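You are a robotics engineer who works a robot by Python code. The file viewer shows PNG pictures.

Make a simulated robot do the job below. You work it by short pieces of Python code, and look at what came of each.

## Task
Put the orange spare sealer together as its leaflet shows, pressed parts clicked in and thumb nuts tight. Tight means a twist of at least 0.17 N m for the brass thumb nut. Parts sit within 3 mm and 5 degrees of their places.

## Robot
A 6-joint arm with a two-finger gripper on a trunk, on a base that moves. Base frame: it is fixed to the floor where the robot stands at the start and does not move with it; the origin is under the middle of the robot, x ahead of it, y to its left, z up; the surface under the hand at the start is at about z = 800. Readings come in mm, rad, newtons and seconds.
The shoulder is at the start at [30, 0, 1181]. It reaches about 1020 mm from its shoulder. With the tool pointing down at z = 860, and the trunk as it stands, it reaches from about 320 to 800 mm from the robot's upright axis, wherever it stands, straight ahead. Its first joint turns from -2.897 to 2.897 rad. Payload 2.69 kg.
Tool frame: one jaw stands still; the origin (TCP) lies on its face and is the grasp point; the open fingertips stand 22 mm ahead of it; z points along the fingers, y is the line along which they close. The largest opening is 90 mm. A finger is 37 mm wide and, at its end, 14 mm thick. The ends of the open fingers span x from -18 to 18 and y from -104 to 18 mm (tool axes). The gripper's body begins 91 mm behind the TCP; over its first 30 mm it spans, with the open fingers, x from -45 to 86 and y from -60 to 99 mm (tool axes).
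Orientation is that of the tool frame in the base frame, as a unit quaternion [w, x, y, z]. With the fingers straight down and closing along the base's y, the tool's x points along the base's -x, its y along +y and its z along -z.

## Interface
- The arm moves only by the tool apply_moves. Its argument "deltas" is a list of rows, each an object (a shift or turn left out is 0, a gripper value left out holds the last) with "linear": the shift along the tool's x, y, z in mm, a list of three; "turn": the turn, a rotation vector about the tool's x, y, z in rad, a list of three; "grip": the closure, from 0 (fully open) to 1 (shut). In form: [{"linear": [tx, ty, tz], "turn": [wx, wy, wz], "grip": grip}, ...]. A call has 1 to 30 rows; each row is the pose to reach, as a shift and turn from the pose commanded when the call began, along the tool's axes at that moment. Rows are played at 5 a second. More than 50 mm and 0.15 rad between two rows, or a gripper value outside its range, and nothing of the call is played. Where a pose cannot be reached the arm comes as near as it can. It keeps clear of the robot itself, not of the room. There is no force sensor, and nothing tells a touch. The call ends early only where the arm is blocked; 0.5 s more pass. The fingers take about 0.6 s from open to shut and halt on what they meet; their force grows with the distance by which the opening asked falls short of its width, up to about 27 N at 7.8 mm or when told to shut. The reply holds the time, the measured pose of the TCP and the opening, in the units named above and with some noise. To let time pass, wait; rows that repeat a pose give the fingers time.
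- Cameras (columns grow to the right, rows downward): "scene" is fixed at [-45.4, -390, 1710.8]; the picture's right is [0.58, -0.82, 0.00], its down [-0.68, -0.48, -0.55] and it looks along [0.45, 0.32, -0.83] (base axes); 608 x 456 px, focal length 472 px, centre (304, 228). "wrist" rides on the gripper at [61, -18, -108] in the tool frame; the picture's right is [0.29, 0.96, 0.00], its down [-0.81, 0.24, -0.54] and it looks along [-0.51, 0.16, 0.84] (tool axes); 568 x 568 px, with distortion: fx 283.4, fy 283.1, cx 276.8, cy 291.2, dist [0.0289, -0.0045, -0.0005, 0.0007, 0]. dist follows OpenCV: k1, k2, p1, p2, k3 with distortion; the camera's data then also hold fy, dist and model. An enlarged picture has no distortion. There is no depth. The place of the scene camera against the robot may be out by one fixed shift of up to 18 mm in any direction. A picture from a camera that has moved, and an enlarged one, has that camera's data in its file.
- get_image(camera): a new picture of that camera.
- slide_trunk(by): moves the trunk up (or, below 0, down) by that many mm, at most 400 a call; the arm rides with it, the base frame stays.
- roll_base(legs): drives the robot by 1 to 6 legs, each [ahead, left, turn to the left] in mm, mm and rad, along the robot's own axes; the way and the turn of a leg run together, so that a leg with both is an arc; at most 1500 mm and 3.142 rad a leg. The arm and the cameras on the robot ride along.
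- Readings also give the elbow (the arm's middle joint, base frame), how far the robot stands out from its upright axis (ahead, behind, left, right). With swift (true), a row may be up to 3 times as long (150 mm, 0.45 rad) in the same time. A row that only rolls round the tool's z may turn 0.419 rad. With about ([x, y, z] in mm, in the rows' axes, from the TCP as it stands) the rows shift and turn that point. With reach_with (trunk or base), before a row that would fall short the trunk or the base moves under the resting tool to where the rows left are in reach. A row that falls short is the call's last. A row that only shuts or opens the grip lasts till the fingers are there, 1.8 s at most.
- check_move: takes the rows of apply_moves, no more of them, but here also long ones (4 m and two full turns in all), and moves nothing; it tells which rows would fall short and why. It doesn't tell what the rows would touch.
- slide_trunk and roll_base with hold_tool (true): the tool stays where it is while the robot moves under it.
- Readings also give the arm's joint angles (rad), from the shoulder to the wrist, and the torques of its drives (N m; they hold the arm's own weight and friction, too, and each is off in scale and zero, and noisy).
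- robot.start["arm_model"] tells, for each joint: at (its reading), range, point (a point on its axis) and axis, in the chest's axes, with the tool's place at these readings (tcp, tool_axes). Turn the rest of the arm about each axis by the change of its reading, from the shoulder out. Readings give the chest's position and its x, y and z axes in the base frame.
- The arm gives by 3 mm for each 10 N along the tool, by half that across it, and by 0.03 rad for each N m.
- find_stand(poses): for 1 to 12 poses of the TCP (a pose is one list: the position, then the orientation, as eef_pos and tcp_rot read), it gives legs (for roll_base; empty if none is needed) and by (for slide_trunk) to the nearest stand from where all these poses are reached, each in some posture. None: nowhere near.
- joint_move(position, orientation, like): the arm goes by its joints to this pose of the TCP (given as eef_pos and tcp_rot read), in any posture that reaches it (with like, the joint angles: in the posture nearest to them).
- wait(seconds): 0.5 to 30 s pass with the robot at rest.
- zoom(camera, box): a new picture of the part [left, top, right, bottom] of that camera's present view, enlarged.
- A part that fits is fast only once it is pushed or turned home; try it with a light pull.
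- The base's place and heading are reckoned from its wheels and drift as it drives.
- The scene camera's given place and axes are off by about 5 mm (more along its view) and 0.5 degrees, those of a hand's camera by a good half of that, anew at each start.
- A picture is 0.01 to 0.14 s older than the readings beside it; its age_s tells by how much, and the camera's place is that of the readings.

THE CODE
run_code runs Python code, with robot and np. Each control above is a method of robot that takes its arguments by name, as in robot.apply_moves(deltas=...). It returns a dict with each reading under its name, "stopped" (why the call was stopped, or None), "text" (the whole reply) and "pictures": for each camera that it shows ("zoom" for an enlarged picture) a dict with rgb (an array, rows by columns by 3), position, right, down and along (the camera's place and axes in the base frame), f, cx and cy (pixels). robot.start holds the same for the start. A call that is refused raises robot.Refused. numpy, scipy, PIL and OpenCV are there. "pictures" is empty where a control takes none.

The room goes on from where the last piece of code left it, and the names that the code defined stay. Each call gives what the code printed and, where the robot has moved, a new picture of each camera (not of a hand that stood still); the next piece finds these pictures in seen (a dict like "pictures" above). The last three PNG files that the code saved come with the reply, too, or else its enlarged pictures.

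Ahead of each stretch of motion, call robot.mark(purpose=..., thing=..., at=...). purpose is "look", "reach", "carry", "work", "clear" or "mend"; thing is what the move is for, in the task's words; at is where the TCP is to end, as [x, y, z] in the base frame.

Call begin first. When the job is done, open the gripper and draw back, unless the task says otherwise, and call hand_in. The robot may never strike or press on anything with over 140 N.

Request:
begin()

```text
The code runs in /workdir/runs/start0.
time_s: 0.0
eef_pos: [421.1, 361.4, 1137.6]
tcp_rot: [-0.001, 0.001, 1.0, -0.001]
opening: 90.1
joint angles: [-0.747, 0.387, 0.0, 1.74, 0.0, 1.012, 0.747]
joint torques: [0.5, -25.15, -1.55, -12.11, 0.01, -0.08, 0.08]
elbow: [171.8, 127.5, 1541.2]
trunk travel left (down, up): [-250.0, 290.0]
robot x, y, heading: [-1.0, -0.0, -0.002]
stands out: [482.0, 270.0, 474.0, 270.0]
chest position: [3.4, 2.4, 1180.7]
chest axes: [[1.0, 0.0, -0.0022], [0.0, 1.0, -0.0017], [0.0022, 0.0017, 1.0]]
at 0 s; pictures: scene, wrist
```

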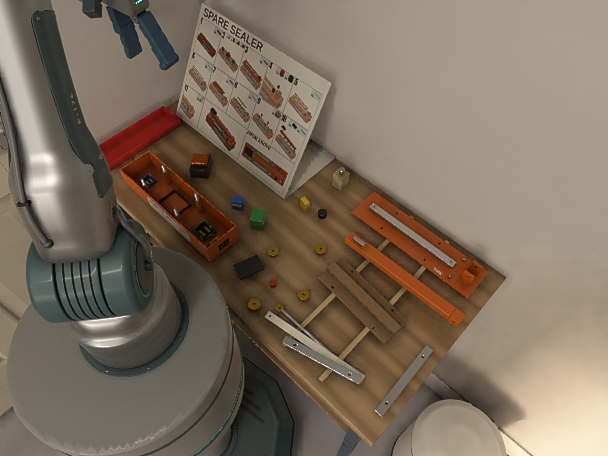

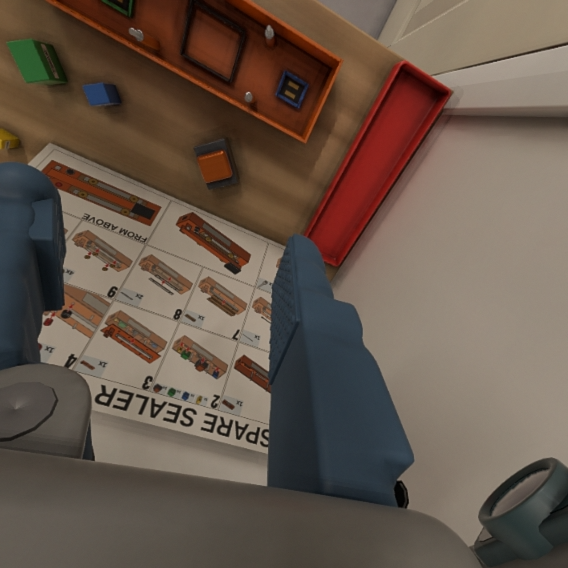

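```python
print(robot.start.keys())
print(robot.start['arm_model'])
print(robot.start['text'])
for k,p in robot.start['pictures'].items():
    print(k,{a:b for a,b in p.items() if a!='rgb'})
r=robot.zoom(camera='scene',box=[170,0,340,200])
print({a:b for a,b in r['pictures']['zoom'].items() if a!='rgb'}, r['pictures']['zoom']['rgb'].shape)
```

```text
dict_keys(['stopped', 'text', 'time_s', 'eef_pos', 'tcp_rot', 'opening', 'joint angles', 'joint torques', 'elbow', 'trunk travel left (down, up)', 'robot x, y, heading', 'stands out', 'chest position', 'chest axes', 'pictures', 'arm_model'])
{'at': [-0.74665, 0.38694, 0.0, 1.74027, -0.00052, 1.01316, 0.74683], 'range': [[-2.86234, 2.86234], [-1.46608, 2.05949], [0.0, 0.0], [0.03491, 2.56563], [-2.86234, 2.86234], [-2.00713, 2.00713], [-3.00197, 3.00197]], 'point': [[27.7, -1.7, -172.4], [27.4, -2.0, 0.7], [60.8, 29.0, 113.5], [165.8, 126.2, 362.0], [255.8, 209.6, 332.6], [414.8, 356.6, 198.7], [415.0, 356.8, 128.7]], 'axis': [[0.0022, 0.0017, -1.0], [-0.6792, 0.734, -0.0003], [0.0, 0.0, 0.0], [-0.6792, 0.734, -0.0003], [0.6244, 0.5776, -0.5258], [-0.6794, 0.7338, -0.0007], [0.0035, 0.0023, -1.0]], 'slides': [False, False, False, False, False, False, False], 'tcp': [415.6, 357.2, -39.3], 'tool_axes': [[-1.0, -0.0001, -0.0035], [-0.0001, 1.0, 0.0023], [0.0035, 0.0023, -1.0]]}
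time_s: 0.0
eef_pos: [421.1, 361.4, 1137.6]
tcp_rot: [-0.001, 0.001, 1.0, -0.001]
opening: 90.1
joint angles: [-0.747, 0.387, 0.0, 1.74, 0.0, 1.012, 0.747]
joint torques: [0.5, -25.15, -1.55, -12.11, 0.01, -0.08, 0.08]
elbow: [171.8, 127.5, 1541.2]
trunk travel left (down, up): [-250.0, 290.0]
robot x, y, heading: [-1.0, -0.0, -0.002]
stands out: [482.0, 270.0, 474.0, 270.0]
chest position: [3.4, 2.4, 1180.7]
chest axes: [[1.0, 0.0, -0.0022], [0.0, 1.0, -0.0017], [0.0022, 0.0017, 1.0]]
scene {'position': array([ -45.4, -390. , 1710.8]), 'right': array([ 0.5788, -0.8155,  0.    ]), 'down': array([-0.6803, -0.4828, -0.5515]), 'along': array([ 0.4497,  0.3192, -0.8342]), 'f': 472.5, 'cx': 304.0, 'cy': 228.0, 'age_s': 0.106}
wrist {'position': array([ 359.3,  343.2, 1245.8]), 'right': array([-0.2869,  0.958 , -0.0028]), 'down': array([0.809 , 0.2439, 0.5348]), 'along': array([ 0.513 ,  0.1512, -0.8449]), 'f': 283.4, 'cx': 276.8, 'cy': 291.2, 'fy': 283.1, 'dist': array([ 0.0289, -0.0045, -0.0005,  0.0007,  0.    ]), 'model': 'radial', 'age_s': 0.039}
{'position': array([ -45.4, -390. , 1710.8]), 'right': array([ 0.5788, -0.8155,  0.    ]), 'down': array([-0.6803, -0.4828, -0.5515]), 'along': array([ 0.4497,  0.3192, -0.8342]), 'f': 1077.3, 'cx': 415.7, 'cy': 519.8, 'age_s': 0.106} (456, 608, 3)
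at 0 s; pictures: 002_zoom.png
```

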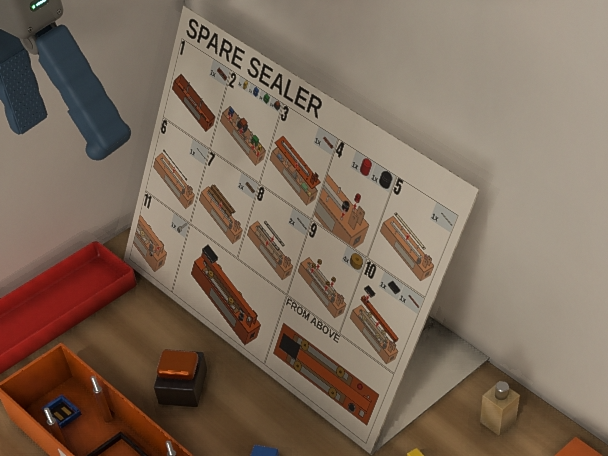

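```python
import cv2
from PIL import Image
def save(n,rgb): Image.fromarray(np.ascontiguousarray(rgb)).save(n)
def zs(cam,box):
    return robot.zoom(camera=cam,box=[int(b) for b in box])['pictures']['zoom']
def ray(p,u,v):
    if 'dist' in p and p.get('dist') is not None:
        K=np.array([[p['f'],0,p['cx']],[0,p.get('fy',p['f']),p['cy']],[0,0,1]])
        x,y=cv2.undistortPoints(np.array([[[u,v]]],float),K,np.array(p['dist']))[0,0]
    else:
        x=(u-p['cx'])/p['f']; y=(v-p['cy'])/p.get('fy',p['f'])
    d=p['right']*x+p['down']*y+p['along']
    return d/np.linalg.norm(d)
def hit(p,u,v,z):
    d=ray(p,u,v); o=np.array(p['position'])
    return o+d*(z-o[2])/d[2]
def proj(p,X):
    X=np.asarray(X,float); d=X-p['position']
    x=d@p['right']; y=d@p['down']; z=d@p['along']
    x=x/z;y=y/z
    if 'dist' in p and p.get('dist') is not None:
        k1,k2,p1,p2,k3=p['dist']; r2=x*x+y*y
        f=1+k1*r2+k2*r2*r2+k3*r2**3
        x,y=x*f+2*p1*x*y+p2*(r2+2*x*x), y*f+p1*(r2+2*y*y)+2*p2*x*y
    return np.stack([x*p['f']+p['cx'], y*p.get('fy',p['f'])+p['cy']],-1)
def mosaic(cam,box,scale=6,rep=1):
    base=robot.get_image(camera=cam)['pictures'][cam]
    H,W=base['rgb'].shape[:2]
    tw,th=int(W/scale),int(H/scale)
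    l,t,r,b=box
    out=np.zeros(((b-t)*scale,(r-l)*scale,3),np.float32); wt=np.zeros(out.shape[:2],np.float32)
    P={k:base[k] for k in ['position','right','down','along']}
    P['f']=base['f']*scale; P['cx']=(base['cx']-l)*scale; P['cy']=(base['cy']-t)*scale
    xs=list(range(l,max(l+1,r-tw),tw-6))+[max(l,r-tw)]; ys=list(range(t,max(t+1,b-th),th-6))+[max(t,b-th)]
    for y in sorted(set(ys)):
        for x in sorted(set(xs)):
          for _ in range(rep):
            z=zs(cam,[x,y,x+tw,y+th])
            def M(p):
                K=np.array([[p['f'],0,p['cx']],[0,p['f'],p['cy']],[0,0,1]]); R=np.array([p['right'],p['down'],p['along']]); return K@R
            Hm=M(P)@np.linalg.inv(M(z))
            im=cv2.warpPerspective(z['rgb'].astype(np.float32),Hm,out.shape[1::-1])
            w=np.zeros(z['rgb'].shape[:2],np.float32); w[2:-2,2:-2]=1
            w=cv2.warpPerspective(w,Hm,out.shape[1::-1])
            out+=im*w[...,None]; wt+=w
    P['rgb']=np.clip(out/np.maximum(wt,1e-6)[...,None],0,255).astype(np.uint8)
    return P
L=mosaic('scene',[170,0,340,204],rep=2)
save('leaf.png',L['rgb'])
```

```text
at 0 s; pictures: leaf.png
```

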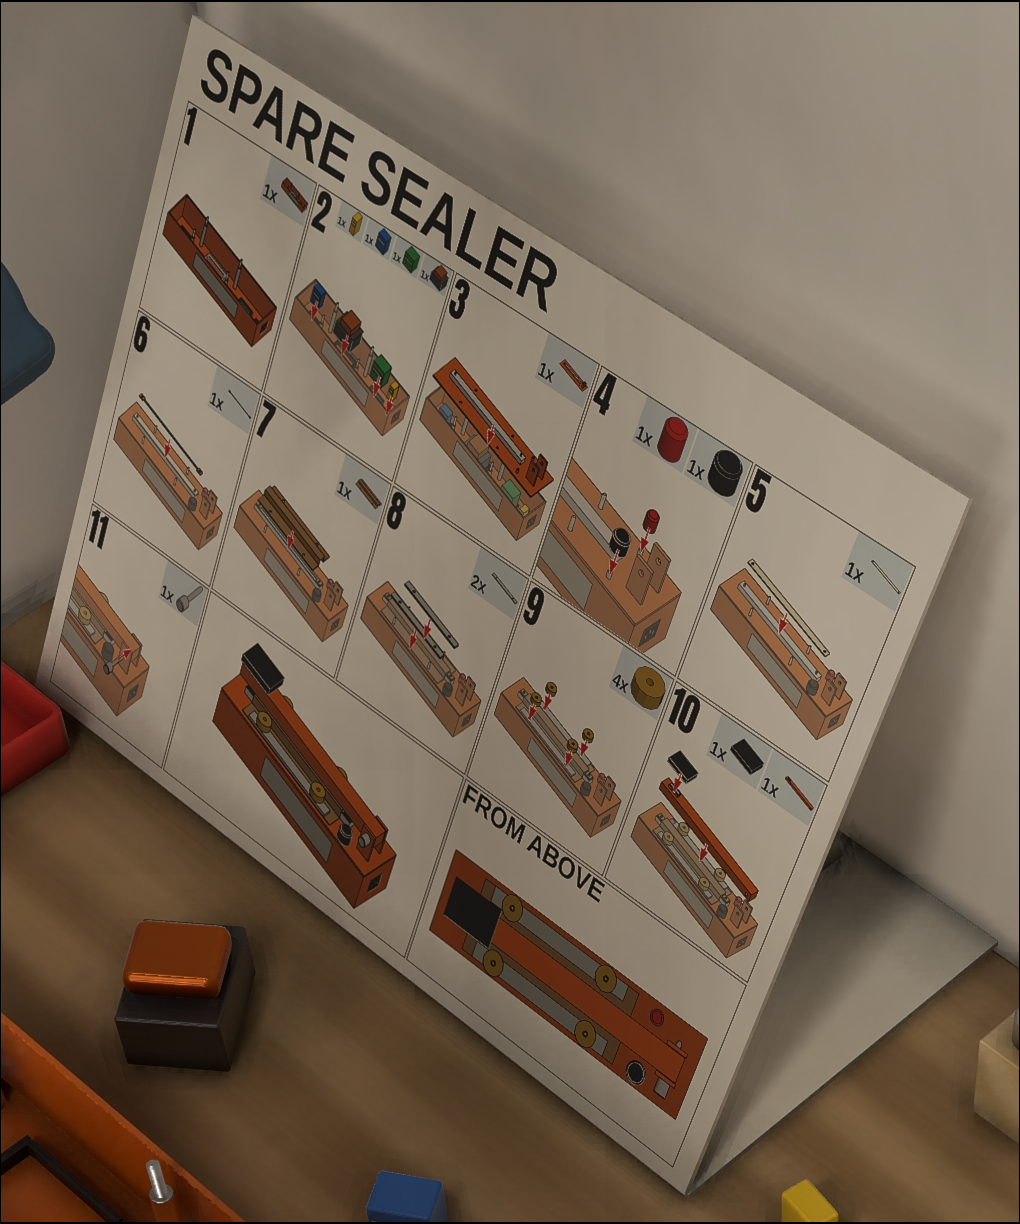

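```python
L=mosaic('scene',[170,0,340,204],rep=5)
src=np.float32([[189,102],[915,567],[672,1166],[50,680]])
Wd,Hd=2000,1400
Hm=cv2.getPerspectiveTransform(src,np.float32([[0,0],[Wd,0],[Wd,Hd],[0,Hd]]))
R=cv2.warpPerspective(L['rgb'],Hm,(Wd,Hd),flags=cv2.INTER_CUBIC)
R=np.clip(R*1.45,0,255).astype(np.uint8)
save('leafrect.png',R)
T1=mosaic('scene',[100,130,360,320],rep=2)
save('t1.png',np.clip(T1['rgb']*1.4,0,255).astype(np.uint8))
T2=mosaic('scene',[235,160,505,430],rep=2)
save('t2.png',np.clip(T2['rgb']*1.3,0,255).astype(np.uint8))
```

```text
at 0 s; pictures: leafrect.png, t1.png, t2.png
```

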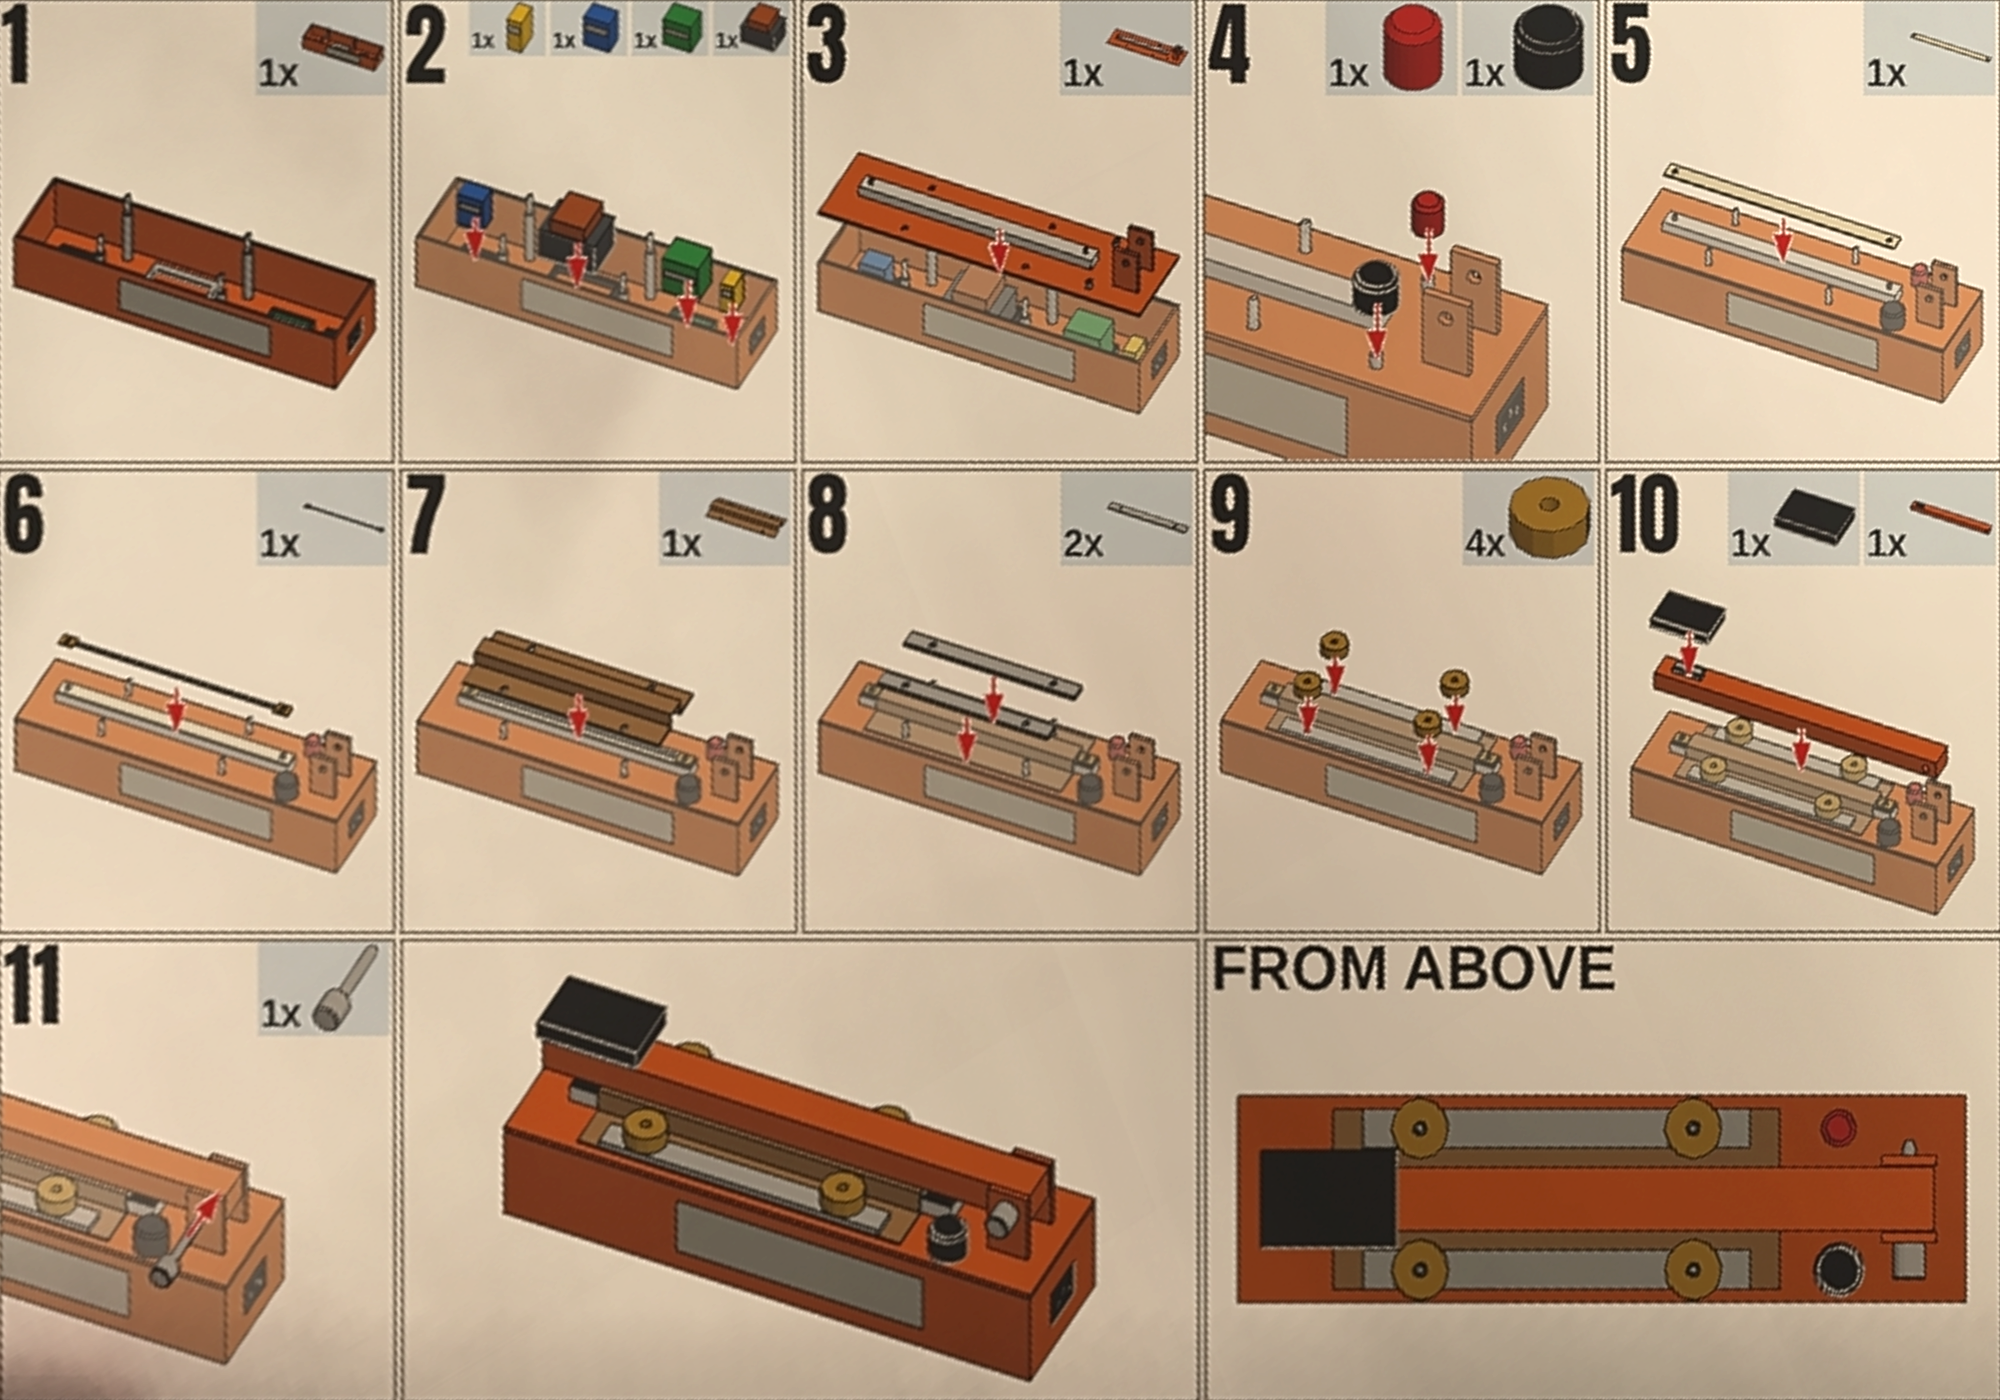

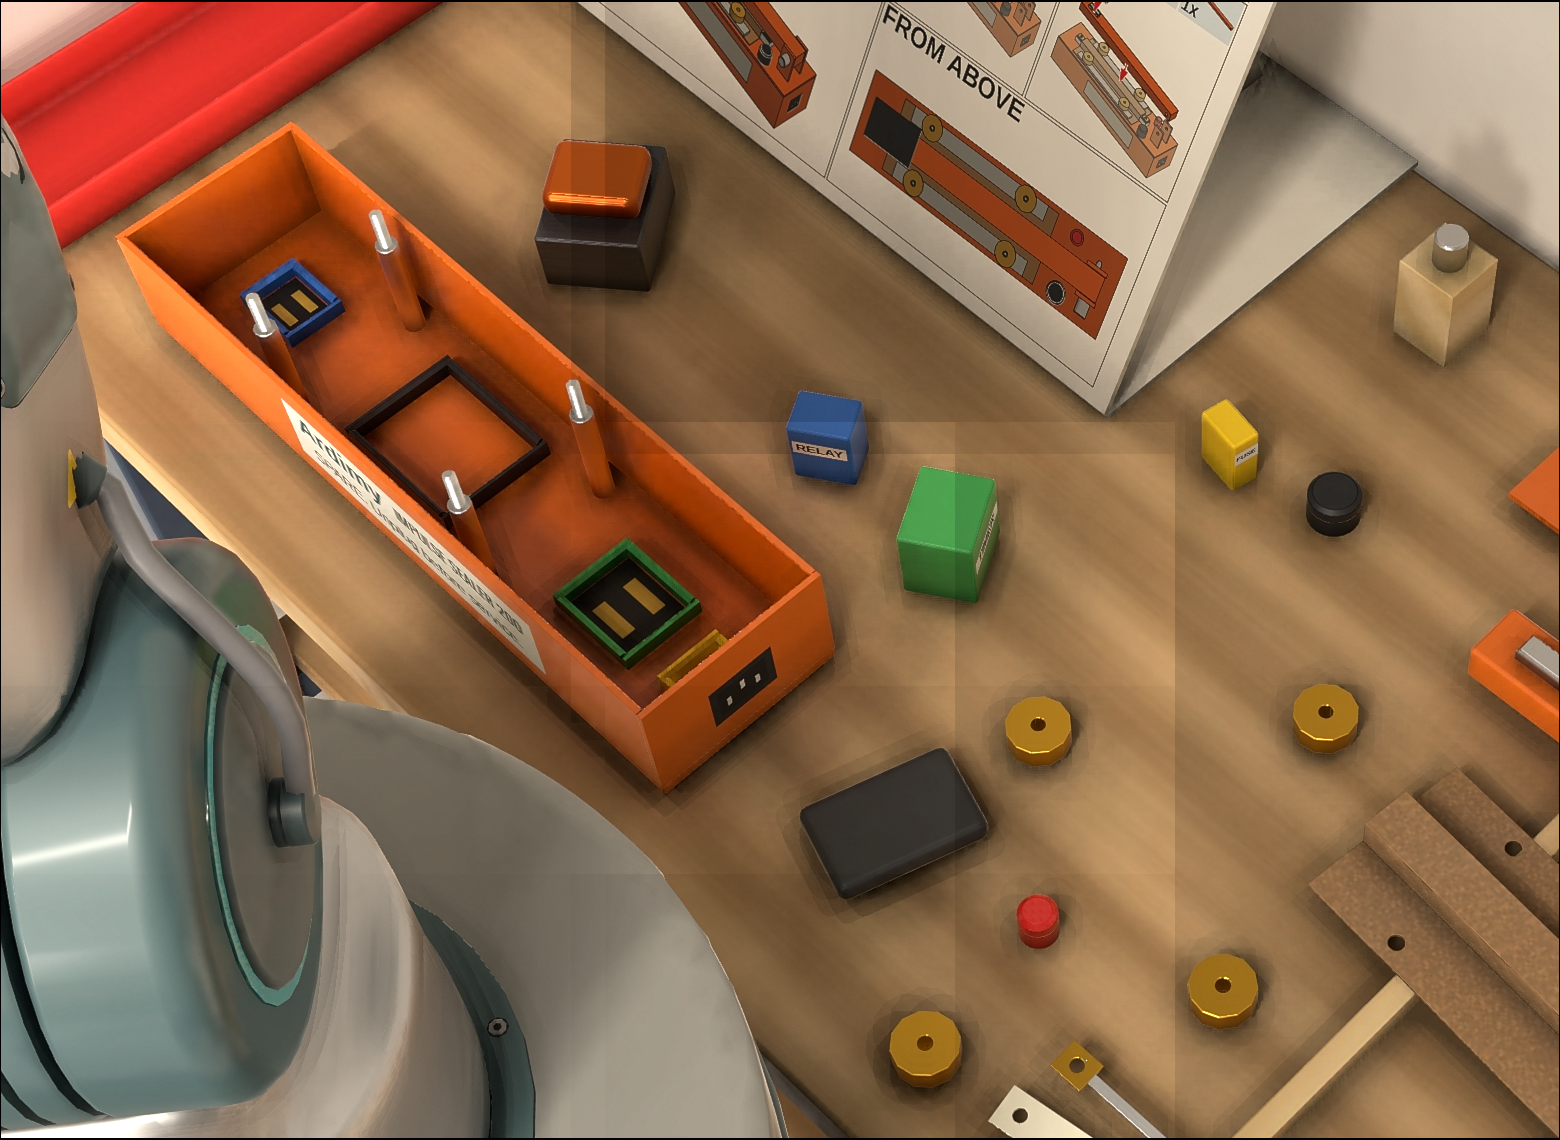

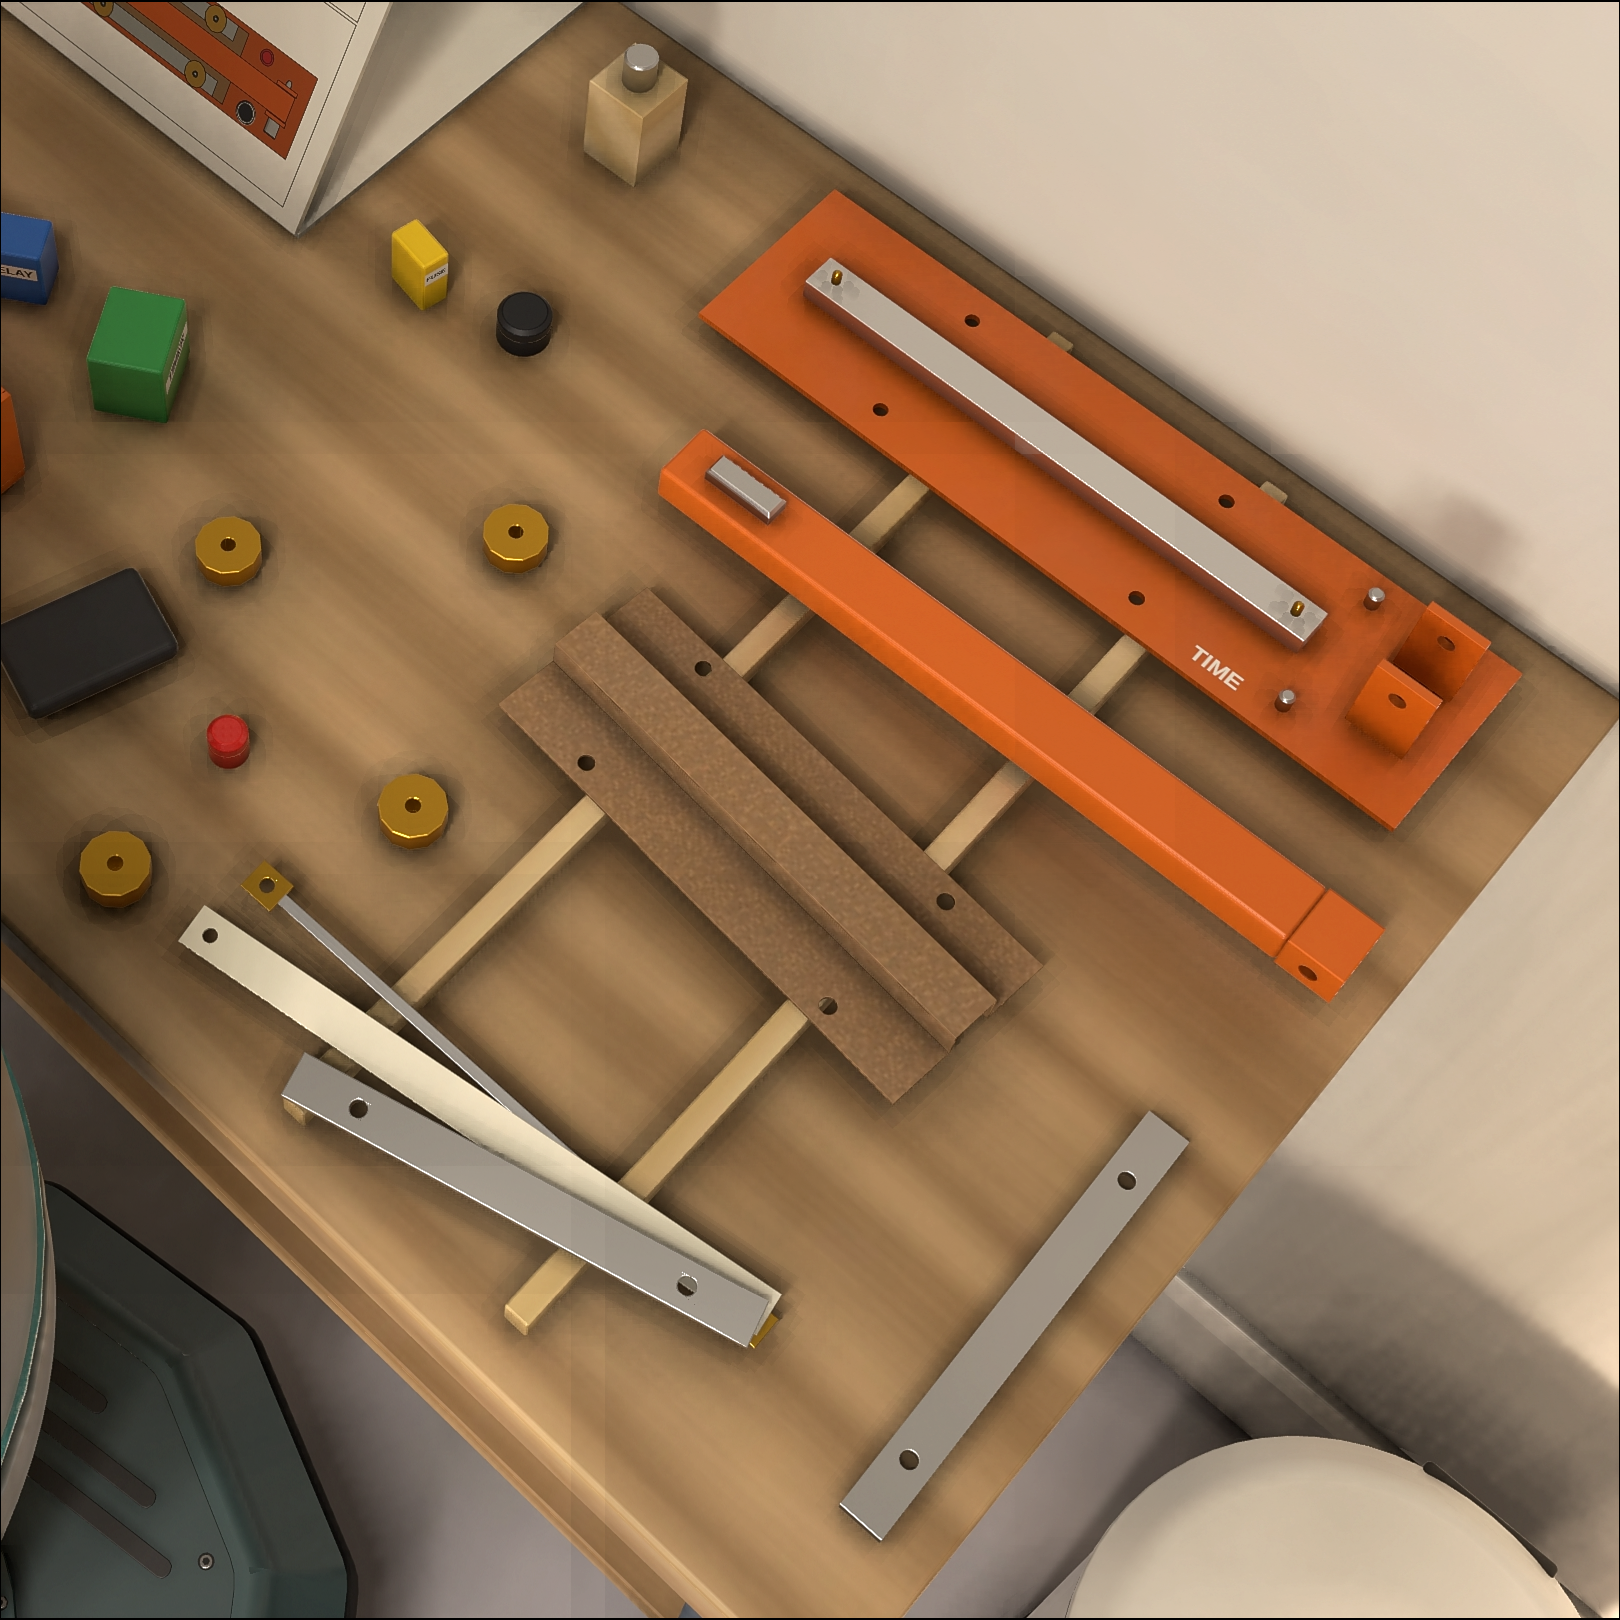

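```python
def ortho(p,xr,yr,z,s=2.0):
    # picture: up = +x, right = -y
    xs=np.arange(xr[1],xr[0],-1/s); ys=np.arange(yr[1],yr[0],-1/s)
    X,Y=np.meshgrid(xs,ys,indexing='ij')
    uv=proj(p,np.stack([X,Y,np.full_like(X,z)],-1)).astype(np.float32)
    return cv2.remap(p['rgb'],uv[...,0],uv[...,1],cv2.INTER_CUBIC)
def grid(im,xr,yr,s,step=50,col=(255,255,255)):
    im=im.copy()
    for x in range(int(np.ceil(xr[0]/step))*step,int(xr[1])+1,step):
        r=int(round((xr[1]-x)*s)); cv2.line(im,(0,r),(14,r),col,1); cv2.putText(im,str(x),(16,r+4),0,0.45,col,1)
        for y in range(int(np.ceil(yr[0]/step))*step,int(yr[1])+1,step):
            c=int(round((yr[1]-y)*s)); cv2.drawMarker(im,(c,r),col,cv2.MARKER_CROSS,7,1)
    for y in range(int(np.ceil(yr[0]/step))*step,int(yr[1])+1,step):
        c=int(round((yr[1]-y)*s)); cv2.putText(im,str(y),(c-14,14),0,0.45,col,1)
    return im
S0=mosaic('scene',[90,90,520,450],rep=1)
xr=(250,780);yr=(-520,560)
save('o.png',grid(np.clip(ortho(S0,xr,yr,800,1.8)*1.3,0,255).astype(np.uint8),xr,yr,1.8))
G=mosaic('scene',[90,0,192,76],rep=3); save('g.png',np.clip(cv2.resize(G['rgb'],None,fx=2,fy=2,interpolation=cv2.INTER_CUBIC)*1.6,0,255).astype(np.uint8))
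W0=mosaic('wrist',[0,0,460,290],scale=4,rep=1); save('w.png',np.clip(W0['rgb']*1.4,0,255).astype(np.uint8))
```

```text
at 0 s; pictures: o.png, g.png, w.png
```

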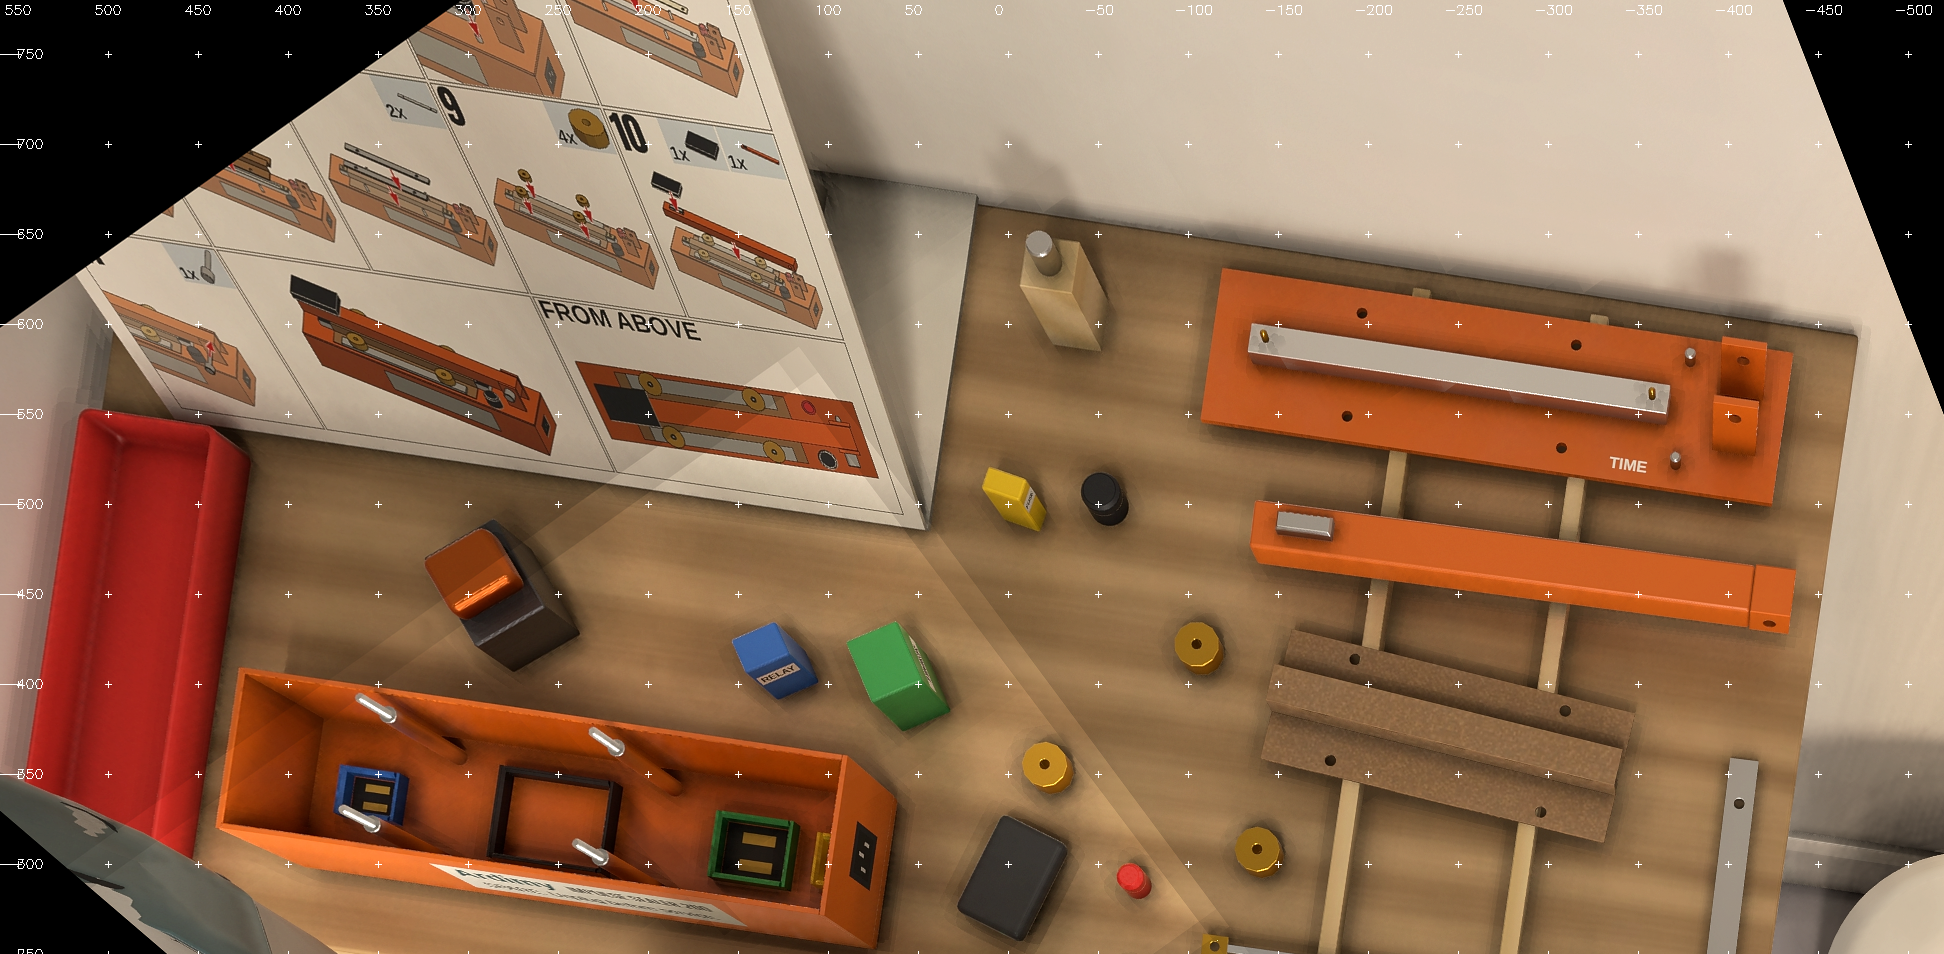

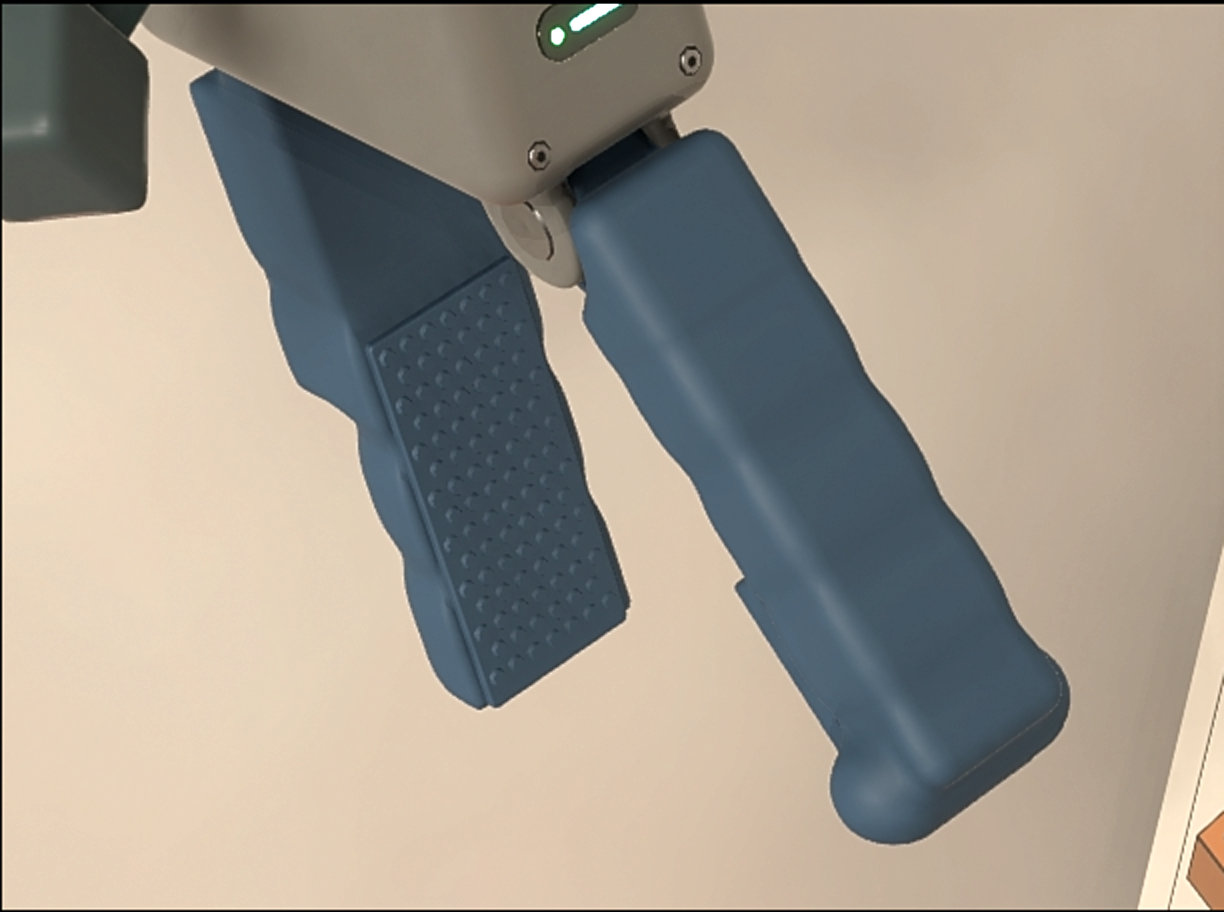

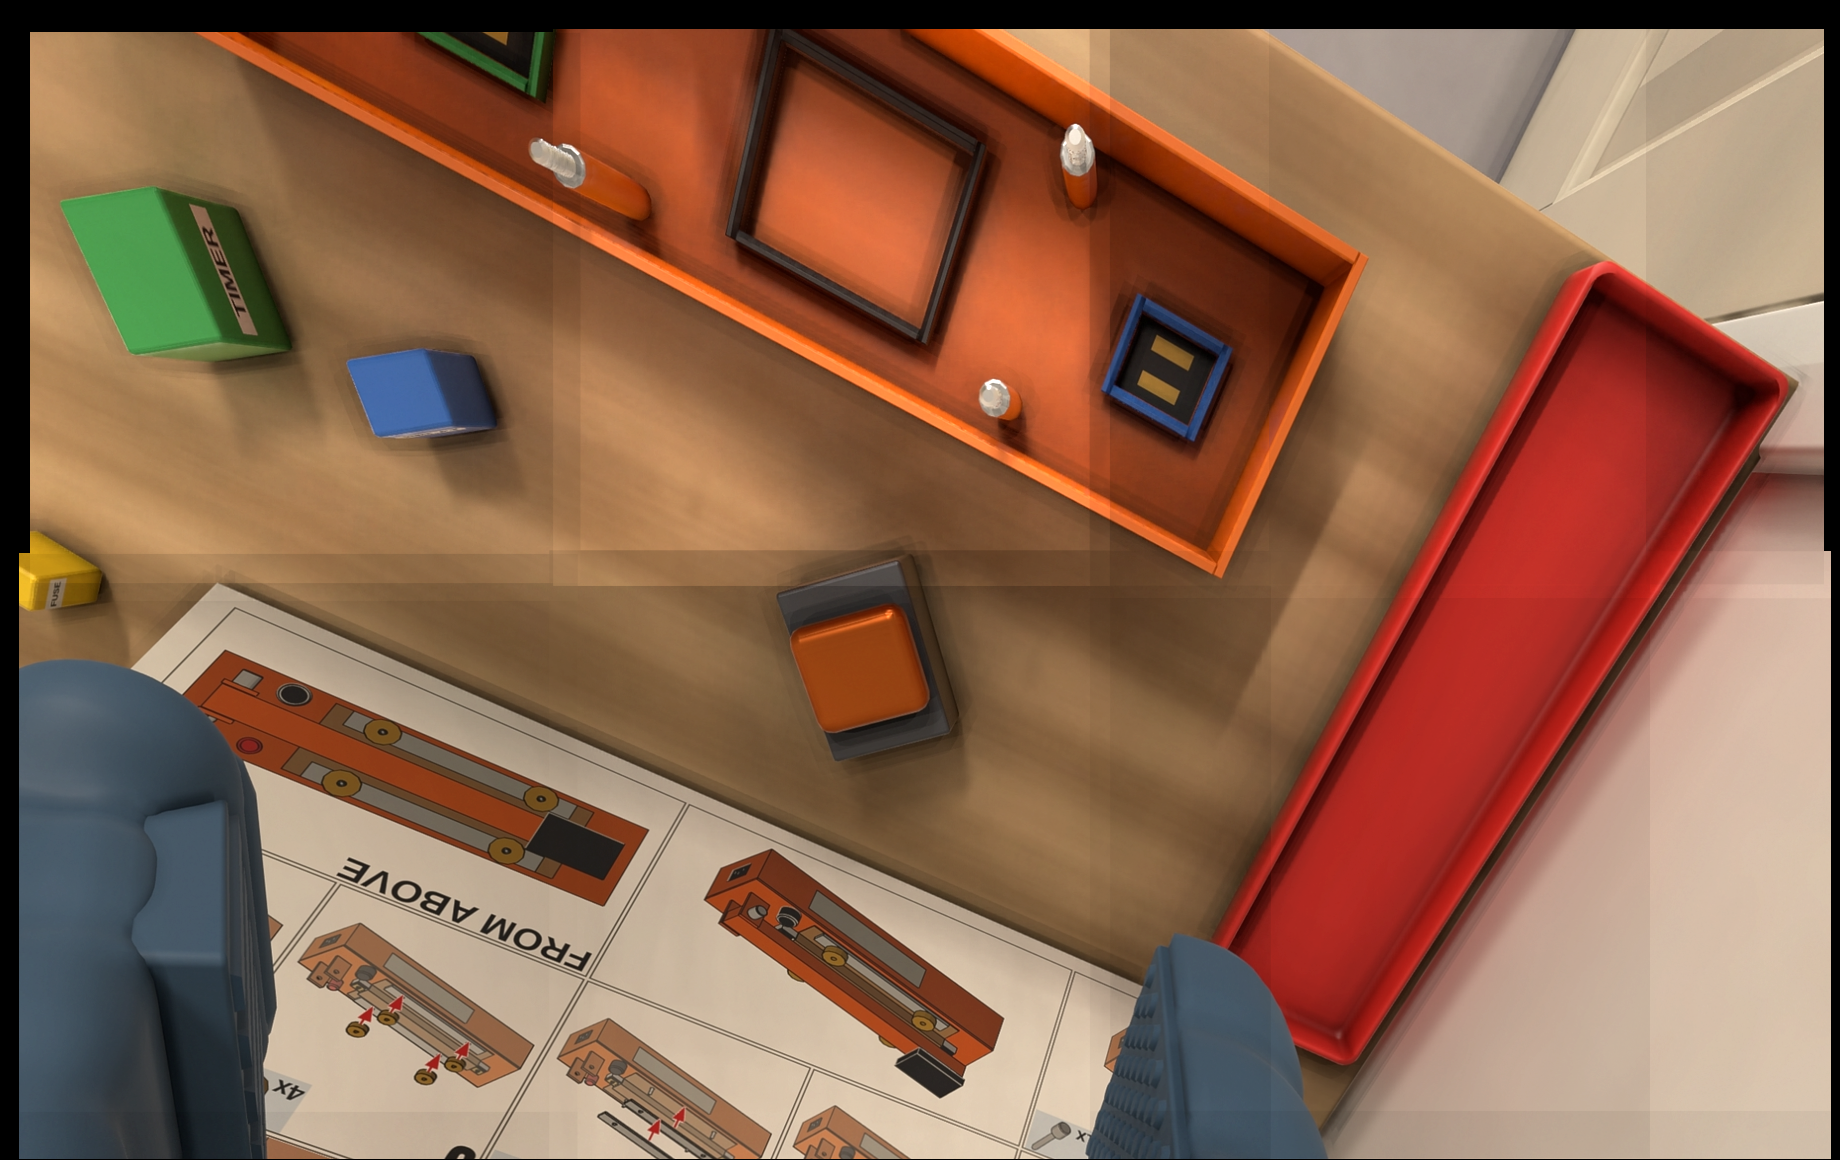

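```python
np.set_printoptions(precision=3,suppress=True,linewidth=160)
r=robot.get_image(camera='wrist'); print(r.keys()); print(r['text'])
for i in range(5):
    r=robot.get_image(camera='wrist'); p=r['pictures']['wrist']; print(r.get('eef_pos'),r.get('tcp_rot'),p['position'],repr(p['along'].tolist()))
def tri(obs):
    A=np.zeros((3,3));b=np.zeros(3)
    for p,u,v in obs:
        d=ray(p,u,v);M=np.eye(3)-np.outer(d,d);A+=M;b+=M@p['position']
    X=np.linalg.solve(A,b)
    res=[np.linalg.norm(np.cross(X-p['position'],ray(p,u,v))) for p,u,v in obs]
    return X,np.round(res,2)
pairs={'rim far-left':((292,124),(1221,575)),'rim near-left':((117,237),(1366,257)),'stud FL':((376,214),(992,396)),'stud NL':((252,297),(1075,135)),'stud FR':((573,384),(538,151)),
'leaf corner':((1108,413),(217,584)),'green top':((922,466),(133,354)),'blue sock':((295,259),(1192,441))}
for k,(a,b) in pairs.items(): print(k,*tri([(T1,*a),(W0,*b)]))
def hitp(p,u,v,n,c):
    d=ray(p,u,v);o=p['position'];n=np.array(n,float); return o+d*(c-o@n)/(d@n)
for uv in [(372,348),(508,258),(628,612),(497,706)]:
    print(hitp(G,uv[0]/2,uv[1]/2,[0,1,0],361.4)-[421.1,361.4,1137.6])
for uv in [(535,232),(740,585),(838,735),(880,795),(580,210),(940,780)]:
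    print(hitp(G,uv[0]/2,uv[1]/2,[1,0,0],421.1-17)-[421.1,361.4,1137.6])
Wf=mosaic('wrist',[0,140,568,568],scale=3,rep=1); save('w.png',np.clip(Wf['rgb']*1.6,0,255).astype(np.uint8))
```

```text
dict_keys(['stopped', 'text', 'taken', 'pictures'])
taken
None None [ 359.3  343.2 1245.8] [0.513, 0.1512, -0.8449]
None None [ 359.3  343.2 1245.8] [0.513, 0.1512, -0.8449]
None None [ 359.3  343.2 1245.8] [0.513, 0.1512, -0.8449]
None None [ 359.3  343.2 1245.8] [0.513, 0.1512, -0.8449]
None None [ 359.3  343.2 1245.8] [0.513, 0.1512, -0.8449]
rim far-left [383.547 385.022 846.598] [2.02 2.02]
rim near-left [299.039 396.004 849.651] [2.48 2.48]
stud FL [359.266 306.965 865.362] [2.28 2.28]
stud NL [300.676 314.224 867.984] [2.42 2.42]
stud FR [341.623 185.381 866.859] [1.54 1.54]
leaf corner [490.986  48.603 792.999] [0.39 0.39]
green top [411.333  67.366 840.786] [8.16 8.16]
blue sock [351.765 367.117 804.496] [2.05 2.05]
[-7.577  0.    33.722]
[21.468 -0.    33.915]
[ 22.008   0.    -32.106]
[ -8.143  -0.    -32.498]
[-17.    -68.113  83.903]
[-17.    -91.375  34.174]
[ -17.    -104.628   12.998]
[ -17.    -110.759    4.661]
[-17.    -80.862  92.089]
[ -17.    -126.934   14.621]
at 0 s; pictures: w.png
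```

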